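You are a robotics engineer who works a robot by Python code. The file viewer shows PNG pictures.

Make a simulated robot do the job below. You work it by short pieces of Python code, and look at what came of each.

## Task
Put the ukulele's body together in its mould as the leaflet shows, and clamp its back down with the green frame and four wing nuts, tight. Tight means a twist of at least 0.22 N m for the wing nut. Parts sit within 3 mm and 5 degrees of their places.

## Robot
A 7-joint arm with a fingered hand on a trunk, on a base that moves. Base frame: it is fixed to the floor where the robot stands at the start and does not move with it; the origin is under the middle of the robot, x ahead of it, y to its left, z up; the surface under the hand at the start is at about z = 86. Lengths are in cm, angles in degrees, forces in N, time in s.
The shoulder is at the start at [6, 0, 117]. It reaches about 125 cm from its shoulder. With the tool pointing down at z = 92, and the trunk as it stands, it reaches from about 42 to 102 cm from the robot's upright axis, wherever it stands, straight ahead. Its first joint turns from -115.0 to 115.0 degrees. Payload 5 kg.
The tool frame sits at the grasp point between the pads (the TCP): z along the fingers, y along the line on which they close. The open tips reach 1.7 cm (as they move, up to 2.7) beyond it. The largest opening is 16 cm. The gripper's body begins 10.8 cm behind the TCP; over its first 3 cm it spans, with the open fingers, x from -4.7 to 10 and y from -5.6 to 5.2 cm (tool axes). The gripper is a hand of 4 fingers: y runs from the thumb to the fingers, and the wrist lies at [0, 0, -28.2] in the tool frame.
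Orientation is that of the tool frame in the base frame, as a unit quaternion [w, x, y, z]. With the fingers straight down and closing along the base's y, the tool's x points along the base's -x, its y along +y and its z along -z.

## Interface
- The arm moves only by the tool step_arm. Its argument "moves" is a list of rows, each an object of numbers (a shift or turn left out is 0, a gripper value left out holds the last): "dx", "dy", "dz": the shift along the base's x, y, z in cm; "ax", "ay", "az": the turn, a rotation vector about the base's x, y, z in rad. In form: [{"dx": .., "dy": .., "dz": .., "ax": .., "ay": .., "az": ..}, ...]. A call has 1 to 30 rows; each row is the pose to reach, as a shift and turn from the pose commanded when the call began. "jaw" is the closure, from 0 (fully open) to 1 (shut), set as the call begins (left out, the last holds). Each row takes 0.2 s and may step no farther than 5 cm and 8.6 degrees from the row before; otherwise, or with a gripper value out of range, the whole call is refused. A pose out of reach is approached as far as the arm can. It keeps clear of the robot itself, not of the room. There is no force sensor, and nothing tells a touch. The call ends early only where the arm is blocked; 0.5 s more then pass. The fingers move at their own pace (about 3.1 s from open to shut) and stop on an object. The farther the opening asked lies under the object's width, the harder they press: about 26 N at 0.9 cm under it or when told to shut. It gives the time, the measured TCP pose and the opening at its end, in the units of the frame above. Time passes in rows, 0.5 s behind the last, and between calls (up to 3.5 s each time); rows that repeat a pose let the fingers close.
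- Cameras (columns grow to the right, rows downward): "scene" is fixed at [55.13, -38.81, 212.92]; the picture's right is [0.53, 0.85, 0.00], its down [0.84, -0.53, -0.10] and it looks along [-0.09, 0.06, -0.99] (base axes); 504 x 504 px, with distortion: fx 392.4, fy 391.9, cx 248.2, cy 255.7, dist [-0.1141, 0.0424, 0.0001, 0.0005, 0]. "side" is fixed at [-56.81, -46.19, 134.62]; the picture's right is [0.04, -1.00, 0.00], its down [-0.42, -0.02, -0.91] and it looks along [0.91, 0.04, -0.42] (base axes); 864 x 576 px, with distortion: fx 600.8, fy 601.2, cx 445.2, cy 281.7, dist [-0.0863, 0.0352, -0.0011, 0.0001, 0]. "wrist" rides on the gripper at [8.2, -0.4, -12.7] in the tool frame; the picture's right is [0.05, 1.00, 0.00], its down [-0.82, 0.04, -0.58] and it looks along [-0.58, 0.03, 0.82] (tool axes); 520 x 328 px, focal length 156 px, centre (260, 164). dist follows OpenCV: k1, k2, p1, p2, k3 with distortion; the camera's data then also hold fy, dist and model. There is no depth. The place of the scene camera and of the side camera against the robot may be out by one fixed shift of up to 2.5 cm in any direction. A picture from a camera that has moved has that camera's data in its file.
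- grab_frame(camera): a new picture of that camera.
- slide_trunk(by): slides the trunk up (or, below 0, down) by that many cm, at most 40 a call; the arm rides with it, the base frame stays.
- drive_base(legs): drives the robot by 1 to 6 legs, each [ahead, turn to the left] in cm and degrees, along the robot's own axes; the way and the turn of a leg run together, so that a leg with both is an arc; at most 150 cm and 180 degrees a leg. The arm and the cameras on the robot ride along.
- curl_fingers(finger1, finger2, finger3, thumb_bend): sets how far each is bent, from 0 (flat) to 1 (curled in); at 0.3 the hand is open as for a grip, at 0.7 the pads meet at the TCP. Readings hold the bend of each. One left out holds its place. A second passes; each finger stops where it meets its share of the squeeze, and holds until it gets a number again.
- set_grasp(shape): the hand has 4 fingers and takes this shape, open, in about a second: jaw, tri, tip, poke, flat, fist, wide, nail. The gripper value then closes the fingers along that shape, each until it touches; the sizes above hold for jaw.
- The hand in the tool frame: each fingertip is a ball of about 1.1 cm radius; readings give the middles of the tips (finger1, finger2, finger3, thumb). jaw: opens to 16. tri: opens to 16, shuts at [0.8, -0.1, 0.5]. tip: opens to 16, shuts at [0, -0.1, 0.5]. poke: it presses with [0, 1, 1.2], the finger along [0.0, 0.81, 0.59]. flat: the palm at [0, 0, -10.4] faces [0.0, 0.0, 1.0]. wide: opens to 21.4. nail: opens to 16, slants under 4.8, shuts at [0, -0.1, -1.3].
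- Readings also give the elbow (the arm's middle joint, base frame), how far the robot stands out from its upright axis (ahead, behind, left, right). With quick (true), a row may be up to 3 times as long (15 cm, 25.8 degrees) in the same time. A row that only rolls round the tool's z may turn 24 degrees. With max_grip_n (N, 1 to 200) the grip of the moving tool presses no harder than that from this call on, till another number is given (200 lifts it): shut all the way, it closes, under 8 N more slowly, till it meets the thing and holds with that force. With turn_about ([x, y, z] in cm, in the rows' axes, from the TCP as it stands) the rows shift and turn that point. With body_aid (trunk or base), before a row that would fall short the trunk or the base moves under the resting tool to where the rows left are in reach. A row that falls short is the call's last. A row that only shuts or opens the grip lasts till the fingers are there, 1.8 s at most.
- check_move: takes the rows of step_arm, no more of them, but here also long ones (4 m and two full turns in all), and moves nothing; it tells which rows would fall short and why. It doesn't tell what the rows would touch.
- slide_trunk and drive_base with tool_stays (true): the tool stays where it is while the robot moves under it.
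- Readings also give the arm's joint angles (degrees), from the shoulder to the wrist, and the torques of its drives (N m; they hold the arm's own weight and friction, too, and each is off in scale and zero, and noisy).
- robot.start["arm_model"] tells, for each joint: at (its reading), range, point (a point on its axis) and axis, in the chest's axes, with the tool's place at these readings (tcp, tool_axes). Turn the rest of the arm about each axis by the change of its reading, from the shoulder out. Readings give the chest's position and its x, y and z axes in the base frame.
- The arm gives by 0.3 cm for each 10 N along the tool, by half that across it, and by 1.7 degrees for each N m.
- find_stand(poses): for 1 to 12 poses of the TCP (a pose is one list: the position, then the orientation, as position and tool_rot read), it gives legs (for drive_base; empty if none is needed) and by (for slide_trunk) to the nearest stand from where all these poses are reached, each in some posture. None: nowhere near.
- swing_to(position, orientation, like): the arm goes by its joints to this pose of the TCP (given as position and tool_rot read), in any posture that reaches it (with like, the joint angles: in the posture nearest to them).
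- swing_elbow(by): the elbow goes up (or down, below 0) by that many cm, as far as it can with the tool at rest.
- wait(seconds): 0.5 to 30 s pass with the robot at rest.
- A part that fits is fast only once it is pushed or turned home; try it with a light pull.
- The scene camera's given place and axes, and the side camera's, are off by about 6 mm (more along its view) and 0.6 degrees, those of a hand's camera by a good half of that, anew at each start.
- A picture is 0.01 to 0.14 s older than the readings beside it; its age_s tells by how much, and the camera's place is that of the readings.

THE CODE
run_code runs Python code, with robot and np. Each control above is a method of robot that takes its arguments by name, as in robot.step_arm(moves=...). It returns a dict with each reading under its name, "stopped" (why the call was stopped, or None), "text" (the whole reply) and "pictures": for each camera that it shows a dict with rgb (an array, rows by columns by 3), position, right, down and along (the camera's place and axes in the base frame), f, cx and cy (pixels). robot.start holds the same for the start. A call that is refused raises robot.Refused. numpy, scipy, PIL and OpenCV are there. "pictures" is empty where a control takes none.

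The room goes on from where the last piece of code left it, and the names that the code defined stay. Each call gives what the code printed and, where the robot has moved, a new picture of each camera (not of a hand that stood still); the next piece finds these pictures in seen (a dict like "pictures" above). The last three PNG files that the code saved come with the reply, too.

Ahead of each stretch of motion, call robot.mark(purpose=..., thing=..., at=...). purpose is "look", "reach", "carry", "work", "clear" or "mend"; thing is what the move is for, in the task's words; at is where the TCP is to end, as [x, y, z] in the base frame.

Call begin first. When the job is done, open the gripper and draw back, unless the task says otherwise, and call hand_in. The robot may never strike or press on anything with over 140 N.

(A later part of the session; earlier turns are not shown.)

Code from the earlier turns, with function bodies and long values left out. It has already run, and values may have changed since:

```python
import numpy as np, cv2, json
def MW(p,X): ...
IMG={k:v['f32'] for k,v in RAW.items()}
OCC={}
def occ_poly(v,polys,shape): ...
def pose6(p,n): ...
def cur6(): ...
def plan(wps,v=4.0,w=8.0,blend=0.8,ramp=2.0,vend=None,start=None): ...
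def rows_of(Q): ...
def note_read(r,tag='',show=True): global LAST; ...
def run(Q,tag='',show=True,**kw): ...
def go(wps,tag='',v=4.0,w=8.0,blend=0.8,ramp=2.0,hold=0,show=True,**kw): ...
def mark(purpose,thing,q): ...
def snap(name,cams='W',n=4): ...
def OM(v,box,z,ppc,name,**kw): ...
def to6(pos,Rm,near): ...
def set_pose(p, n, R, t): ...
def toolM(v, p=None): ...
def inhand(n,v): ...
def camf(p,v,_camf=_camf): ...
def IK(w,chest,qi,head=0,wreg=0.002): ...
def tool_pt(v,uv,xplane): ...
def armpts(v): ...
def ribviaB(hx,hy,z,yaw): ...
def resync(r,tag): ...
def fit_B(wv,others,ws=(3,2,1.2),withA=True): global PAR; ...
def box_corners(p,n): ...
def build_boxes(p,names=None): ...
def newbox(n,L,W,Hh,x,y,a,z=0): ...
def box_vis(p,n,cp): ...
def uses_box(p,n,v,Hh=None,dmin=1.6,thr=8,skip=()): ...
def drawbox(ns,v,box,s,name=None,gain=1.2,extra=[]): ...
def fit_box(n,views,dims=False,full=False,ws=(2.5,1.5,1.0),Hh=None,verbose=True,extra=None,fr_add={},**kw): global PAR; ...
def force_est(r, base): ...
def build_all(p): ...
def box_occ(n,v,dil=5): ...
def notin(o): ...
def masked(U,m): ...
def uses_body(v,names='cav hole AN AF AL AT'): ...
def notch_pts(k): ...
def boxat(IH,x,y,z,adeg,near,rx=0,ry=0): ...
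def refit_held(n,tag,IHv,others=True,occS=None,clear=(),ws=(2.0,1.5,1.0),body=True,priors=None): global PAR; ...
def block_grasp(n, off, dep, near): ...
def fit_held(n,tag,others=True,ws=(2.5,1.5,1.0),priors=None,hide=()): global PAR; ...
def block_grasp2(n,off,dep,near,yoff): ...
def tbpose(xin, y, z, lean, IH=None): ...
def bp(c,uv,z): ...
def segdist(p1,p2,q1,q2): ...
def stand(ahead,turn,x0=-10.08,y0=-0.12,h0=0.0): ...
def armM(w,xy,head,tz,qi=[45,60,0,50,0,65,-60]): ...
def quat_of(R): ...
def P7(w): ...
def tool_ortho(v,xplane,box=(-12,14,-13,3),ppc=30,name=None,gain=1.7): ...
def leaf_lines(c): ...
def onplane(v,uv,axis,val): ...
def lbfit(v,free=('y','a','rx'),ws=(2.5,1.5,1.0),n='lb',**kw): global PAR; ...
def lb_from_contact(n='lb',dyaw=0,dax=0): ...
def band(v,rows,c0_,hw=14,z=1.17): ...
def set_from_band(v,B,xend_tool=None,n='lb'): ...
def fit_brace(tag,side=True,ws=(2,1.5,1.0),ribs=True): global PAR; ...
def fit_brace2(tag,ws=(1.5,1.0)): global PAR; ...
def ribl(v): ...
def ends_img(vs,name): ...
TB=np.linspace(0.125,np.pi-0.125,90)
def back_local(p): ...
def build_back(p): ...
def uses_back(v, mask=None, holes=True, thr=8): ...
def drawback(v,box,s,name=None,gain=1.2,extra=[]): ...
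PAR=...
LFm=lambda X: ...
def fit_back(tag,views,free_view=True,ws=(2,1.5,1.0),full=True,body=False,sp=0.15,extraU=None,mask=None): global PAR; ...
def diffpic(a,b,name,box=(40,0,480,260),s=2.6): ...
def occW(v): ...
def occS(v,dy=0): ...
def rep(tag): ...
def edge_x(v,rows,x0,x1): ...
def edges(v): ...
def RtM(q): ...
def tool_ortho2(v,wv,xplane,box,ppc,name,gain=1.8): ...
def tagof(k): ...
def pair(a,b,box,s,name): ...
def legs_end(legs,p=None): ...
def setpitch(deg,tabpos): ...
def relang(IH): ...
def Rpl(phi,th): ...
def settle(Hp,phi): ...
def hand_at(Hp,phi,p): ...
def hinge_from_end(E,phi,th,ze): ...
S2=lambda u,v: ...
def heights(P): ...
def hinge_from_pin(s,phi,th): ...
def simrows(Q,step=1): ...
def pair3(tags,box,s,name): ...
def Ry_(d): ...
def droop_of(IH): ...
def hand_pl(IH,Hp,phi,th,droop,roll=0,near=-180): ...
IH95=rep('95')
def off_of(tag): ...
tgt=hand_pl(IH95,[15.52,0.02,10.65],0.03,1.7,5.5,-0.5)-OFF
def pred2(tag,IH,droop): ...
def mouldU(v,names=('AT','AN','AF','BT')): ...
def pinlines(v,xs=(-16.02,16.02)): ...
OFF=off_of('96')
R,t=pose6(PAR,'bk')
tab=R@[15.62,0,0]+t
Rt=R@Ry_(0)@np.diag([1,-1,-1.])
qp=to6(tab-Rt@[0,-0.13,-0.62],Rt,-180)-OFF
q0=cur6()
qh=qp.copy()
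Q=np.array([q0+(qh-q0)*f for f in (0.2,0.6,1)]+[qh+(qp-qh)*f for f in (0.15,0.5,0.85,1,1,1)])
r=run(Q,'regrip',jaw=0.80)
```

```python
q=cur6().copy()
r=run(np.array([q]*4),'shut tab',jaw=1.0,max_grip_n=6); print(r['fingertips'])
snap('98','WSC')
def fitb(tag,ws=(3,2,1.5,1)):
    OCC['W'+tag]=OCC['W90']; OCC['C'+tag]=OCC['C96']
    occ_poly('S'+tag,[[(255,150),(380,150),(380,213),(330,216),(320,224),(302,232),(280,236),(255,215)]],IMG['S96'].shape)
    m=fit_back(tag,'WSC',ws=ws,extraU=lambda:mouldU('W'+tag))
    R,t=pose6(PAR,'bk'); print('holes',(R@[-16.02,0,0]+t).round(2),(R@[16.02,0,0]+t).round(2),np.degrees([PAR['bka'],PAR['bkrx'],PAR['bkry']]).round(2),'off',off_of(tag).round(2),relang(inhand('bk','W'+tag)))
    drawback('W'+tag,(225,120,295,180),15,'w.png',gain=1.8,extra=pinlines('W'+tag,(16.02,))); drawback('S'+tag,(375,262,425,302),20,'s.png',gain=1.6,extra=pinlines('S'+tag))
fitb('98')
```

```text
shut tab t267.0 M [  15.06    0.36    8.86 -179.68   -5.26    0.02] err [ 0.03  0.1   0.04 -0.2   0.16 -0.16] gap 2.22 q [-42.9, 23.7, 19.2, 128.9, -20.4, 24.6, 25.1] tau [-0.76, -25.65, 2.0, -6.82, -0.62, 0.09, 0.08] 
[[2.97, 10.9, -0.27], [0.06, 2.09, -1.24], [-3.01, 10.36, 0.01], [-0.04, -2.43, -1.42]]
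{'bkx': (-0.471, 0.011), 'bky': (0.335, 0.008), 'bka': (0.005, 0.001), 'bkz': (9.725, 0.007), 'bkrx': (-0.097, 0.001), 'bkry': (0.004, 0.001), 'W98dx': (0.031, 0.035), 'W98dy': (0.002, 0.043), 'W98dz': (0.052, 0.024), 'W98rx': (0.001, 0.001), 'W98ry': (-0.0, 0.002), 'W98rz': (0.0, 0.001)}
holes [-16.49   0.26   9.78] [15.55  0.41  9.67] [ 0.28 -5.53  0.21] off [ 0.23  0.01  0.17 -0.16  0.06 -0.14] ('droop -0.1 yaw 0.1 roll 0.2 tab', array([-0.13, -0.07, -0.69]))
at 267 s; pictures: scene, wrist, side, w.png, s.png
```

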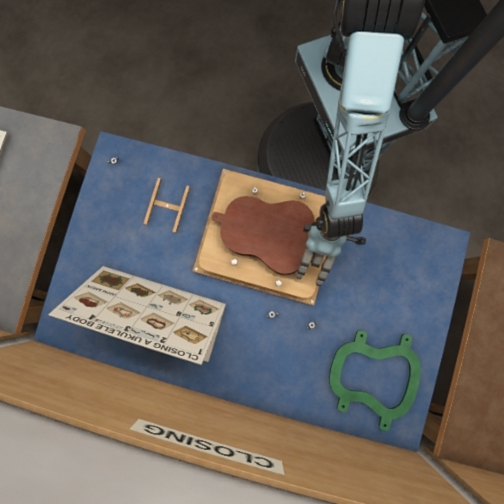

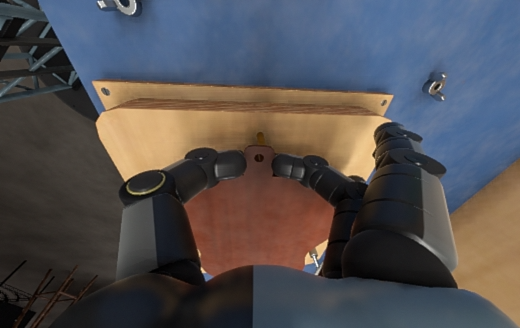

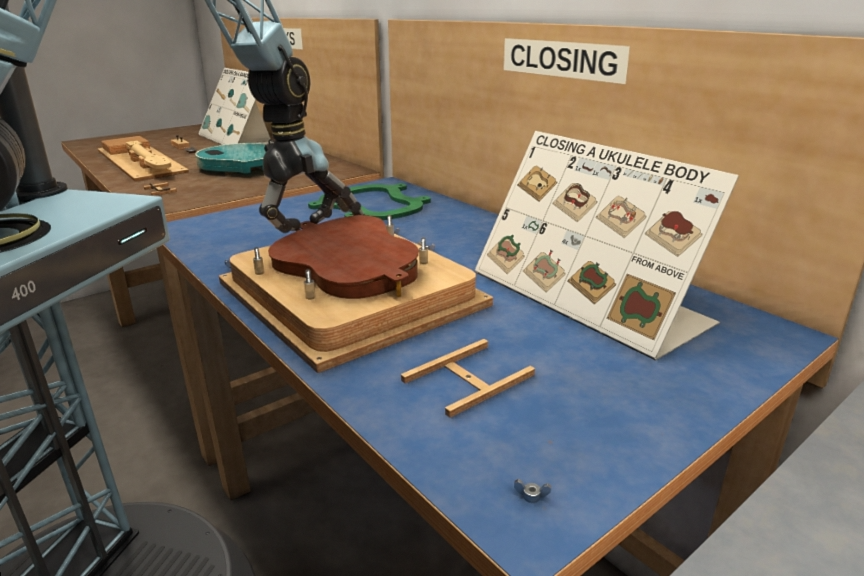

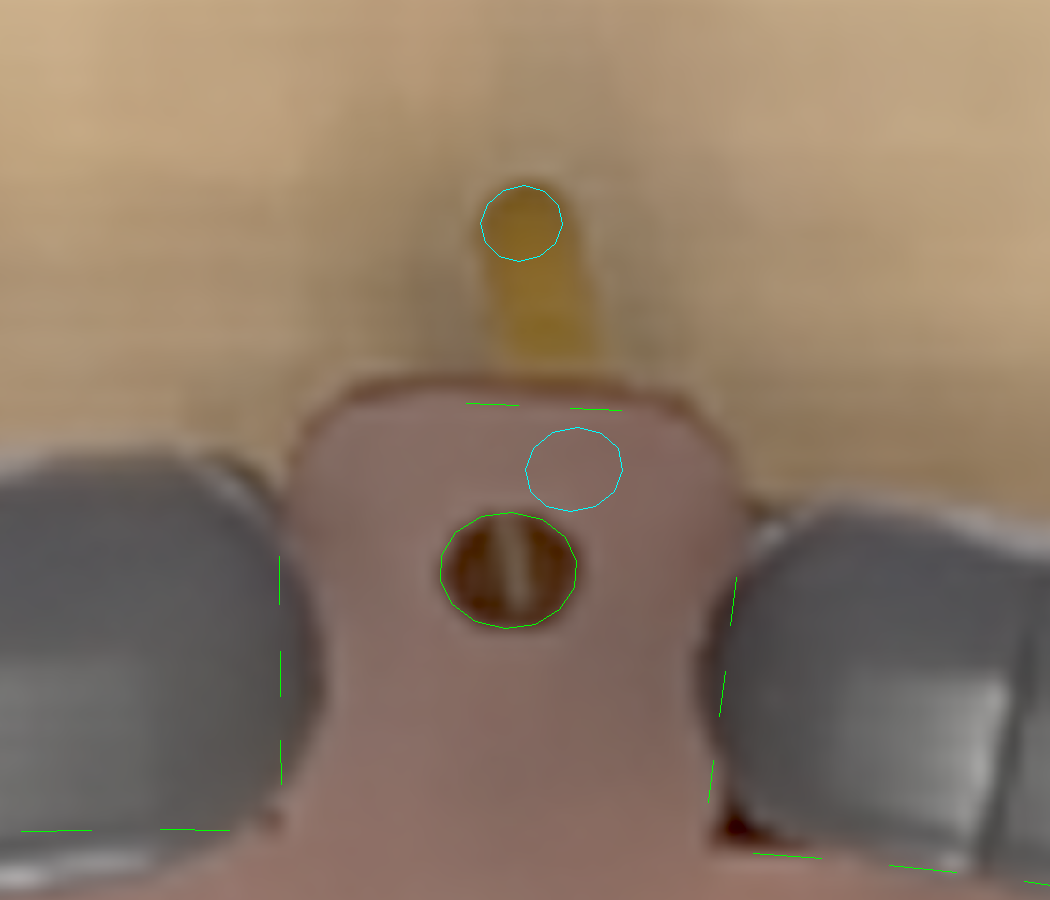

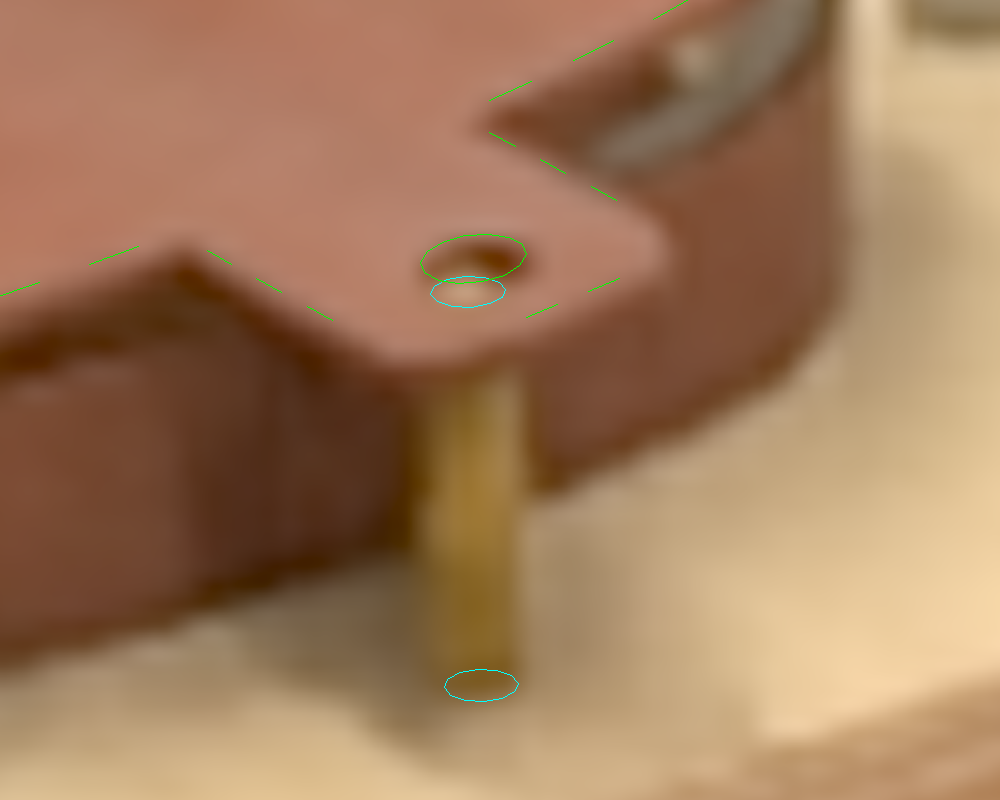

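```python
q=cur6().copy(); q+=[0.5,-0.42,0.03,-0.28,1.5,0]
mark('carry','back',[15.7,0,8.0])
r=go([q],'shift',v=0.25,w=0.8,hold=2); print(r['fingertips'])
snap('99','WSC')
PAR['bkx']+=0.45; PAR['bky']-=0.33
fitb('99',ws=(4,3,2,1.5,1))
```

```text
shift t268.6 M [  15.49    0.05    8.85 -179.68   -4.11   -0.17] err [-0.03  0.21  0.    0.08 -0.18 -0.35] gap 2.07 q [-42.7, 24.5, 20.0, 127.7, -19.5, 26.3, 24.5] tau [-0.36, -27.58, 3.22, -7.86, -0.66, 0.13, 0.27] 
[[3.07, 10.39, 0.02], [-0.06, 2.01, -1.19], [-3.01, 10.36, 0.01], [-0.03, -2.26, -1.34]]
{'bkx': (-0.078, 0.014), 'bky': (0.018, 0.009), 'bka': (0.001, 0.001), 'bkz': (9.809, 0.015), 'bkrx': (-0.115, 0.002), 'bkry': (-0.043, 0.001), 'W99dx': (-0.113, 0.045), 'W99dy': (-0.011, 0.051), 'W99dz': (0.052, 0.034), 'W99rx': (-0.002, 0.001), 'W99ry': (0.0, 0.002), 'W99rz': (-0.0, 0.001)}
holes [-16.08  -0.03   9.12] [15.93  0.07 10.5 ] [ 0.05 -6.6  -2.48] off [ 0.08  0.3  -0.13  0.02 -0.21 -0.54] ('droop 2.1 yaw 0.2 roll 2.5 tab', array([-0.09,  0.2 , -1.75]))
at 269 s; pictures: scene, wrist, side, w.png, s.png
```

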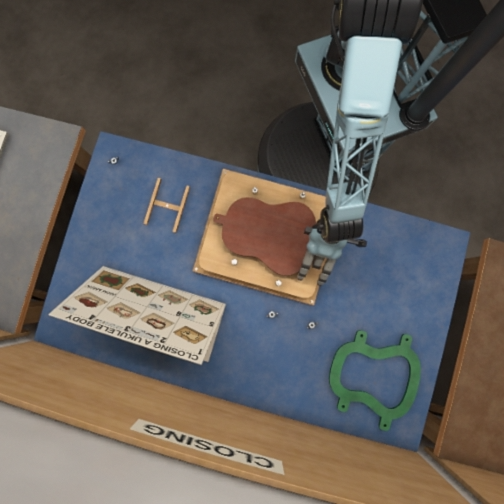

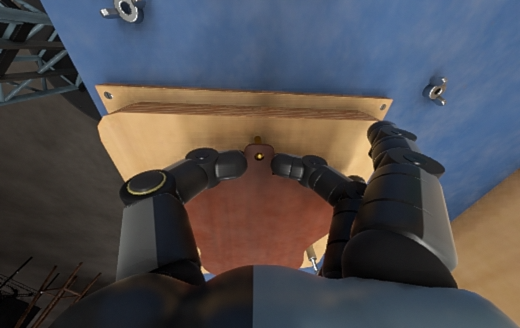

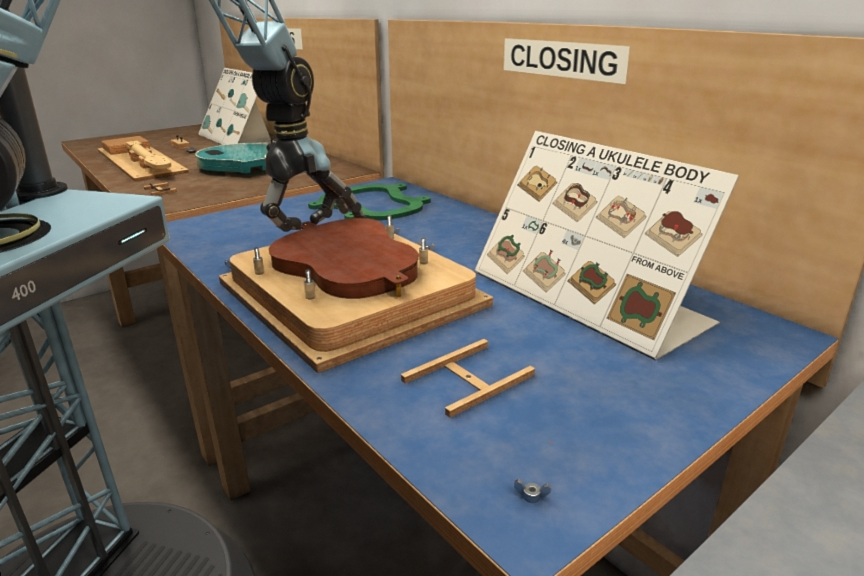

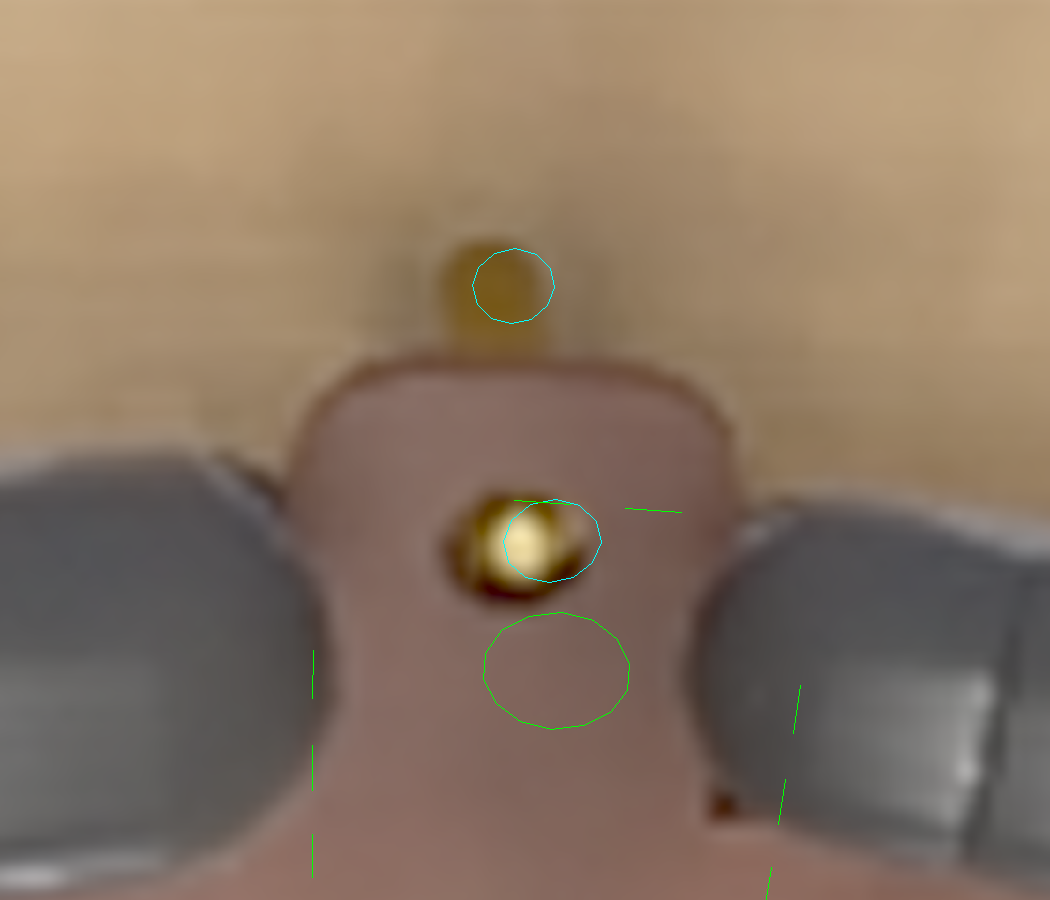

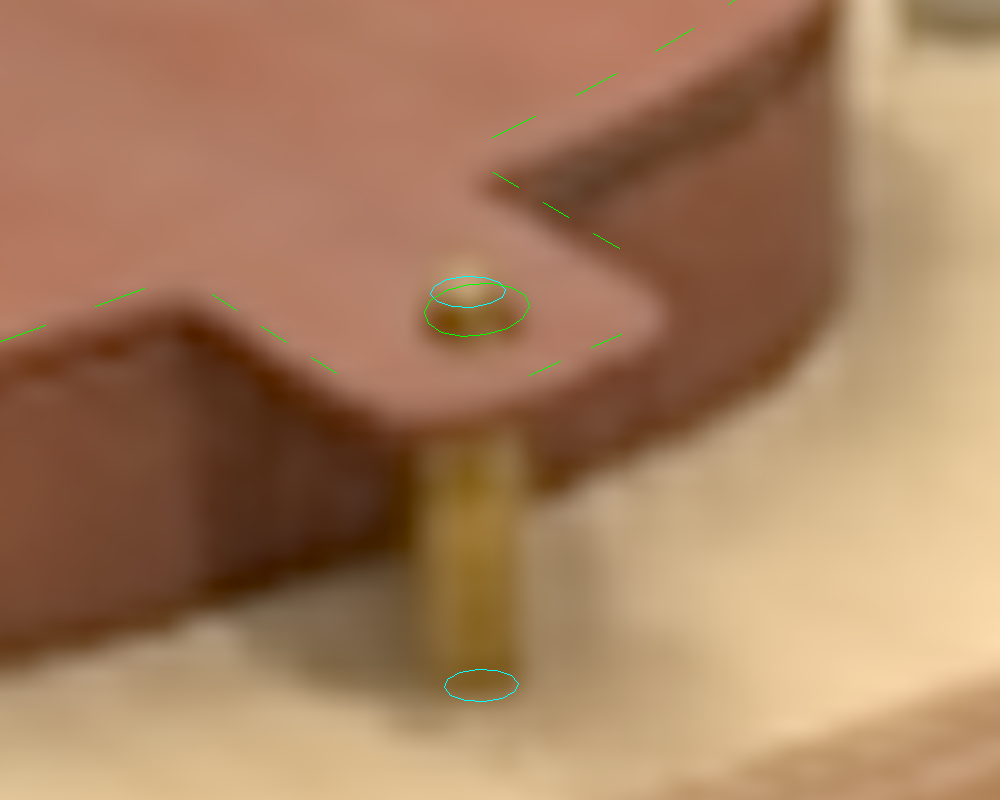

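```python
q=cur6().copy(); q[2]-=0.85; q[4]=-0.3
r=go([q],'lower back',v=0.3,w=1.2,hold=1); print(r['fingertips'])
snap('100','WS')
PAR.update(bkx=0.0,bky=0.0,bkz=8.52,bka=0.,bkrx=0.,bkry=0.0)
drawback('W100',(225,120,295,180),15,'w.png',gain=1.8,extra=pinlines('W100',(16.02,))); drawback('S100',(250,195,440,310),6.4,'s.png',gain=1.6,extra=pinlines('S100'))
```

```text
lower back t270.5 M [  15.46   -0.16    7.97 -179.82   -0.43    0.16] err [-0.06 -0.01 -0.03 -0.07 -0.13 -0.02] gap 1.73 q [-42.6, 26.8, 20.4, 125.2, -18.7, 30.4, 23.7] tau [-0.74, -27.33, 4.07, -7.21, -0.52, 0.32, 0.13] 
[[3.07, 10.39, 0.02], [-0.01, 1.78, -1.3], [-3.01, 10.36, 0.01], [0.02, -2.21, -1.39]]
at 270 s; pictures: scene, wrist, side, w.png, s.png
```

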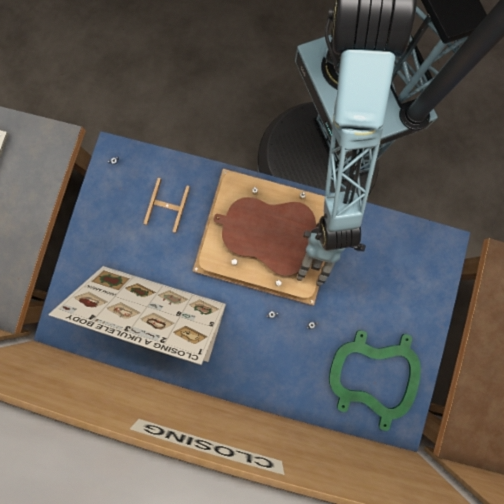

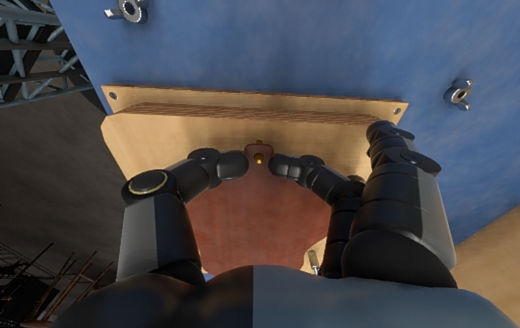

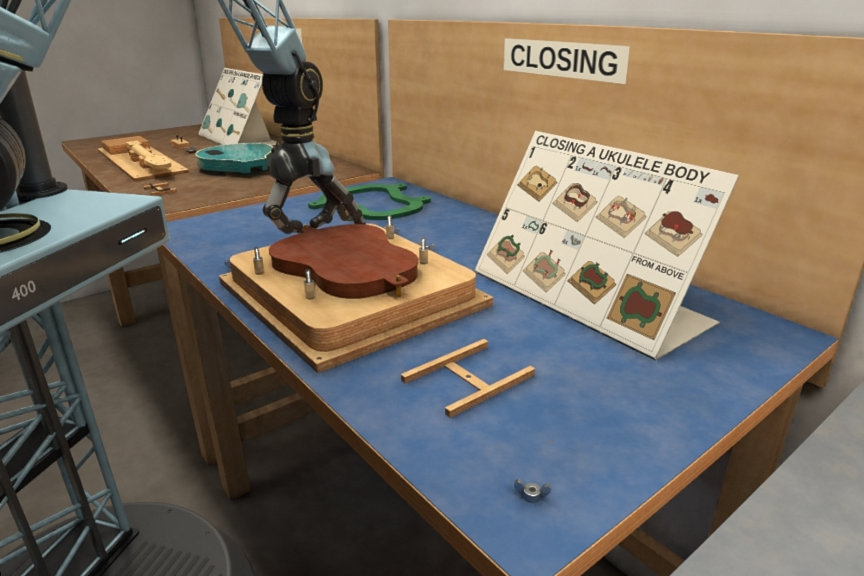

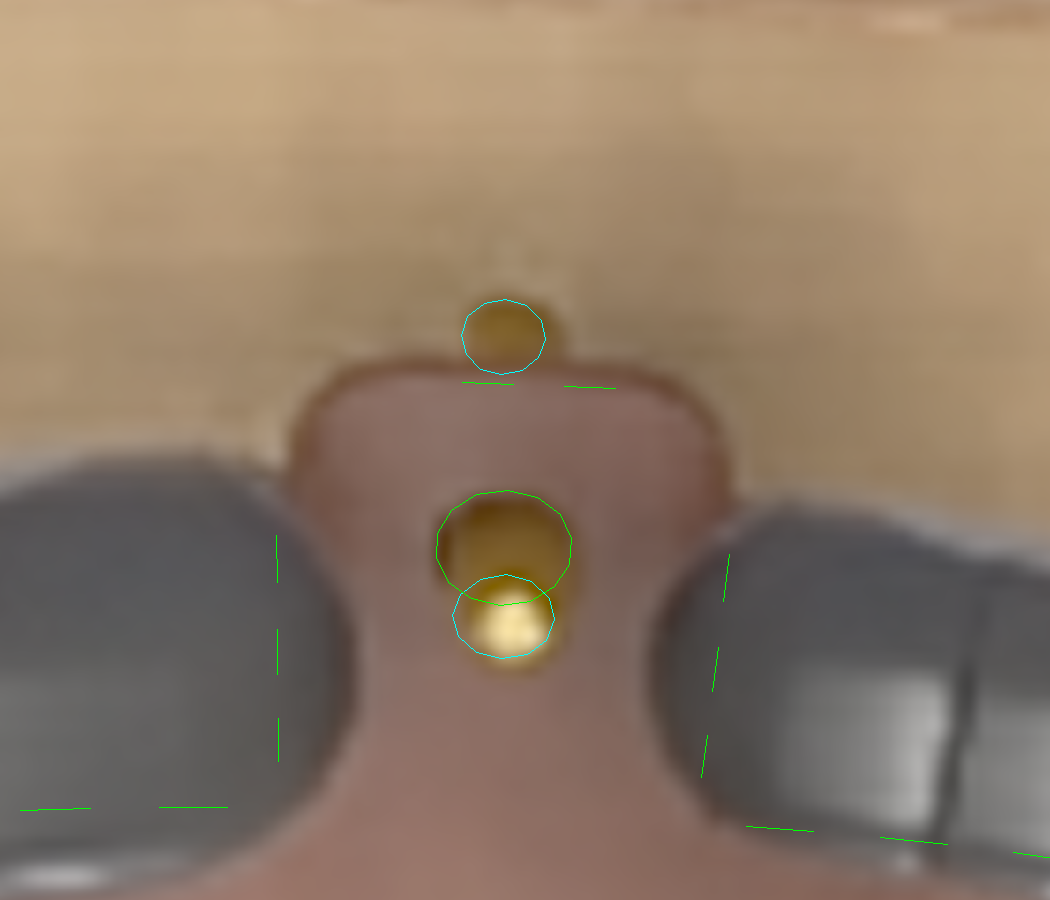

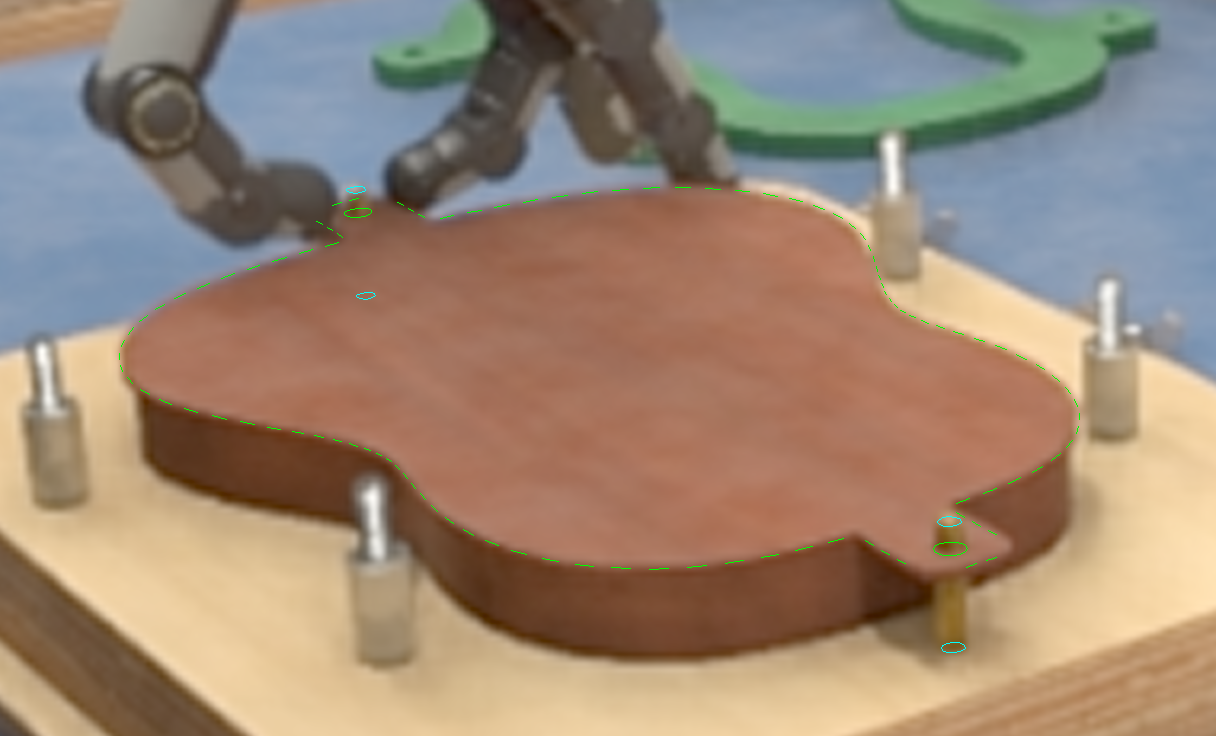

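```python
snap('100','C',10)
OM('C100',(26,62,-52,-16),1.17,28,'c.png')
OM('W20',(26,62,-52,-16),1.17,28,'w.png',gain=1.5)
OM('W11',(26,62,-52,-16),1.17,28,'s.png',gain=1.5)
print(TB[:3],TB[-3:],len(TB))
```

```text
[0.125 0.157 0.19 ] [2.952 2.984 3.017] 90
at 270 s; pictures: c.png, w.png, s.png
```

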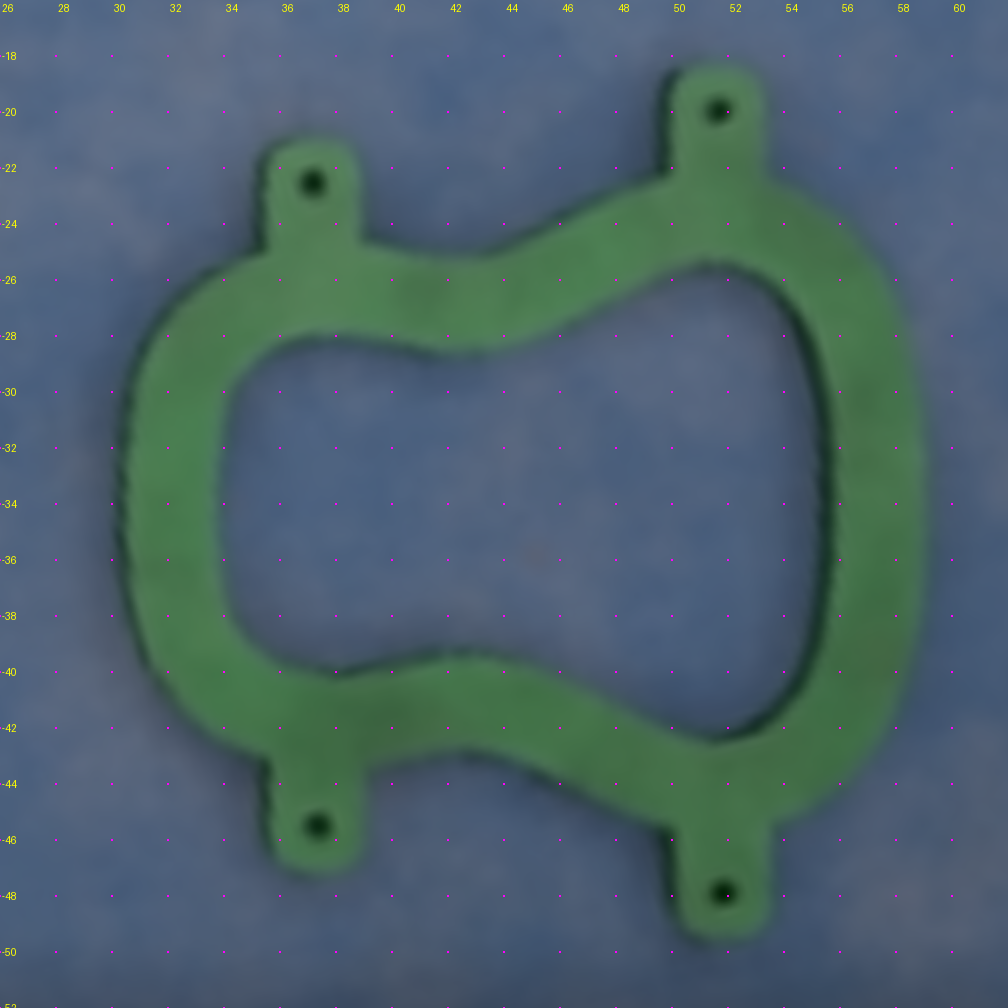

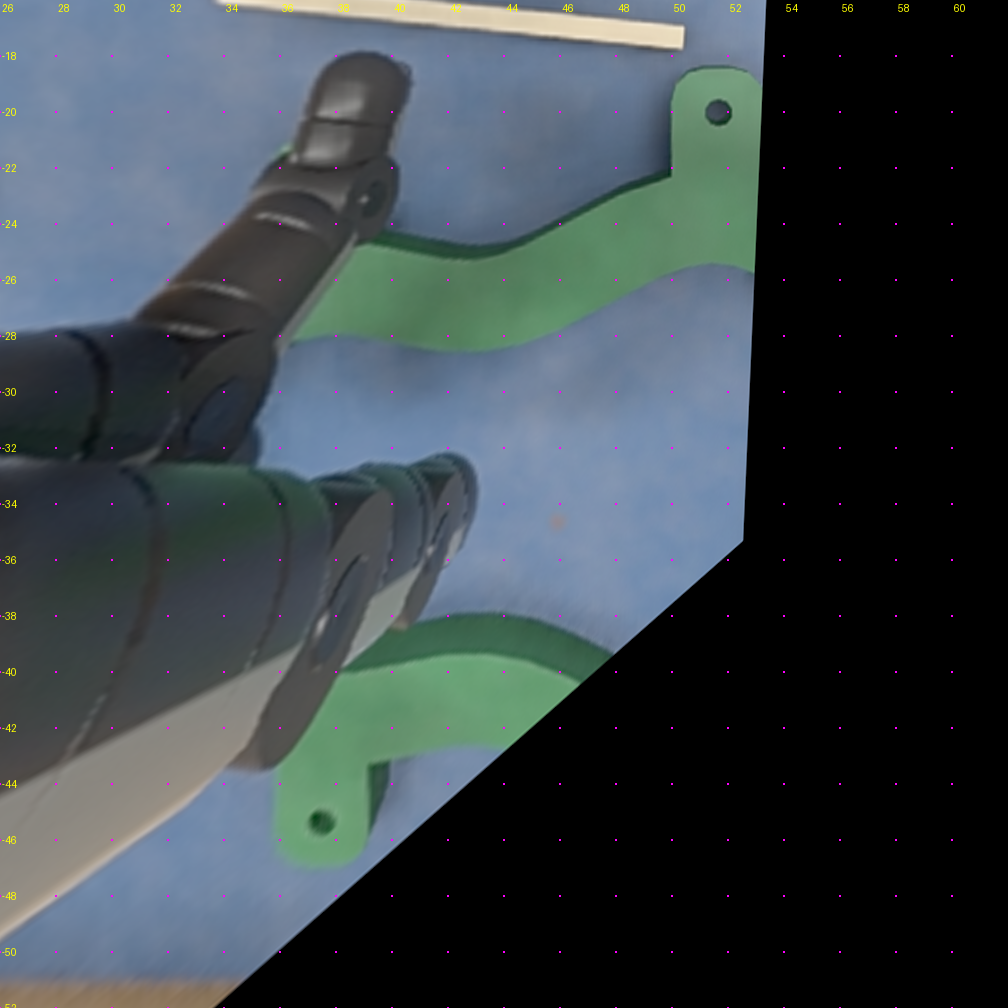

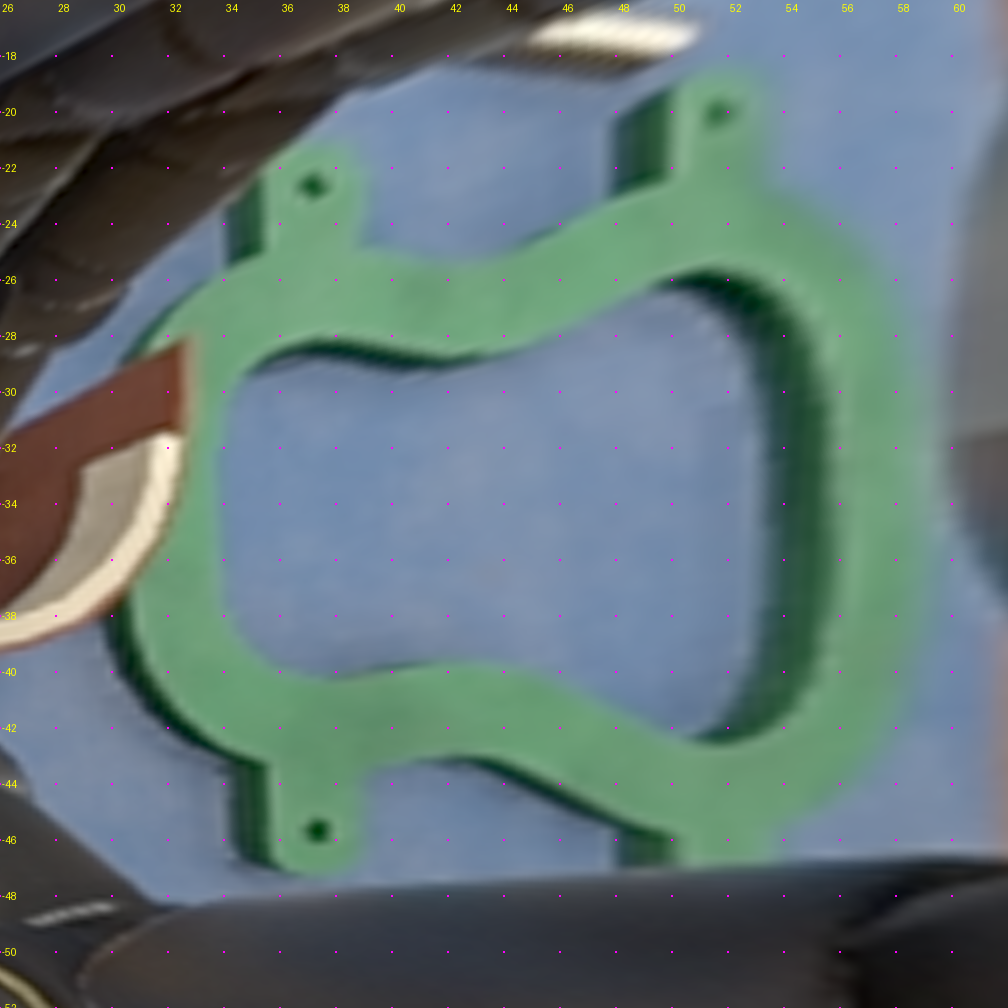

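```python
q0=cur6().copy(); FC=np.array([44.8,-34.0])
mark('clear','back',[q0[0]+1,q0[1],11.5])
Qo=np.array([q0]*3)
wps=[[q0[0]+0.3,q0[1],11.0,q0[3],0,0],[22,-7,12.5,-165,0,0],[38,-26,9.5,-110,0,0],[FC[0]-0.2,FC[1],6.0,-89.6,0,0]]
Q=plan(wps,v=4.2,w=8.2,blend=0.9,ramp=2); print(len(Q),robot.check_move(moves=rows_of(Q))['text'].split('\n')[0])
print(robot.check_move(moves=rows_of(np.array([[FC[0],FC[1],1.0,-90,0,0],[FC[0],FC[1],14,-90,0,0],[0,0,14,-90,0,0],[0,0,9.5,-90,0,0]])))['text'].split('\n')[0])
print(Q[:5].round(1))
```

```text
14 every row is in reach
every row is in reach
[[  16.    -0.6    8.8 -178.9   -0.2    0.1]
 [  17.6   -2.2   10.8 -175.3   -0.1    0. ]
 [  20.3   -5.1   11.9 -168.8   -0.     0. ]
 [  23.    -8.2   12.1 -161.1   -0.     0. ]
 [  25.4  -11.1   11.8 -153.1    0.     0. ]]
at 270 s; pictures: scene, wrist, side
```

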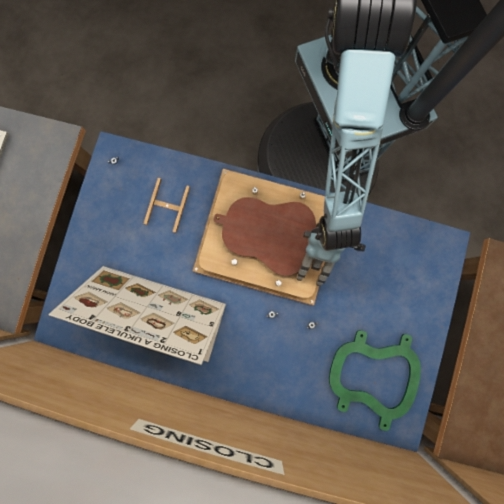

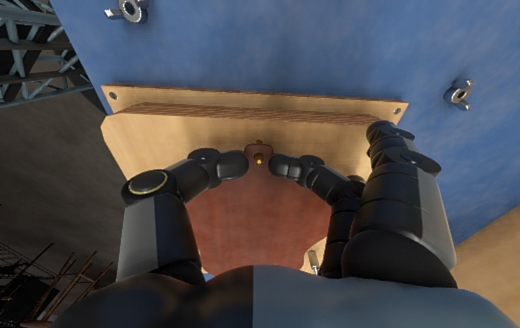

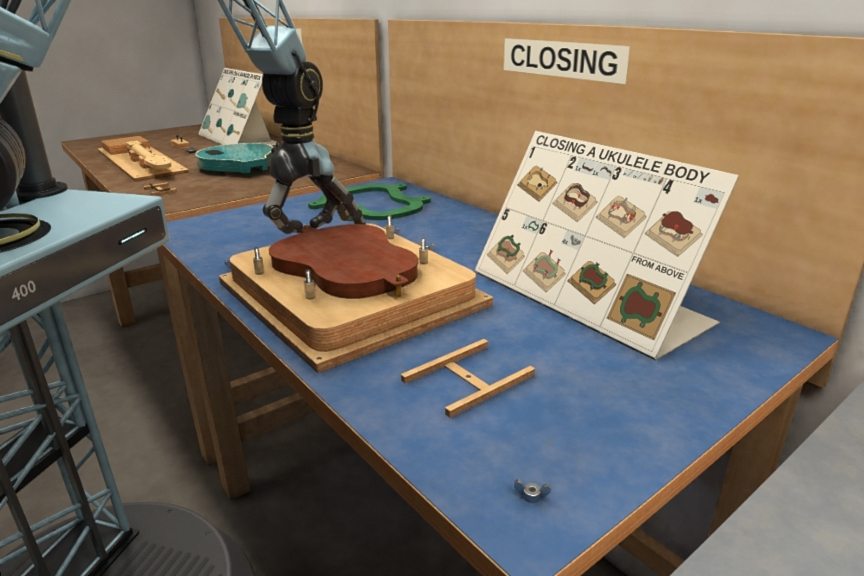

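```python
up=q0.copy(); up[2]=10.4; up[0]+=0.2
Q=plan([[17,-1.5,12.3,-177,0,0],[23,-8,12.5,-162,0,0],[38,-26,9.5,-110,0,0],[FC[0]-0.2,FC[1],6.0,-89.6,0,0]],v=4.2,w=8.0,blend=0.8,ramp=1.5,start=up)
r=run(np.array([q0,q0,q0,q0+(up-q0)*0.3,up]),'let go',jaw=0.76)
mark('reach','green frame',[FC[0],FC[1],1.5])
r=run(Q,'over frame')
r=robot.set_grasp(shape='wide'); note_read(r,'wide'); print(r['fingertips'])
snap('101','WSC')
drawback('S101',(250,195,440,310),6.4,'s.png',gain=1.6,extra=pinlines('S101')); OM('W101',(26,62,-52,-16),1.17,28,'w.png',gain=1.5)
```

```text
let go t273.2 M [  15.73    0.05   10.47 -179.82   -0.54    0.2 ] err [ 0.    0.2   0.07 -0.07 -0.24  0.02] gap 3.84 q [-41.5, 24.4, 21.8, 124.8, -16.9, 33.0, 22.4] tau [-1.33, -27.16, 3.97, -8.84, -0.58, 0.28, 0.19] 
over frame t276.4 M [ 44.61 -33.94   6.08 -89.71   0.56  -0.12] err [ 0.01  0.06  0.08 -0.11  0.56 -0.12] gap 3.84 q [-63.1, 71.7, 38.0, 42.3, -37.0, 74.7, -55.1] tau [-1.91, -51.84, 7.9, -10.14, -0.36, 0.36, 0.19] 
wide t277.3 M [ 44.61 -33.95   6.1  -89.71   0.21   0.09] err [ 0.01  0.05  0.1  -0.11  0.21  0.09] gap 21.0 q [-63.1, 71.4, 37.8, 42.7, -37.3, 74.4, -54.8] tau [-1.24, -51.24, 7.51, -10.72, -0.7, 0.3, 0.18] 
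[[2.97, 11.95, -1.23], [0.04, 11.73, -0.91], [-2.99, 11.93, -1.21], [0.01, -11.42, -1.21]]
at 277 s; pictures: scene, wrist, side, s.png, w.png
```

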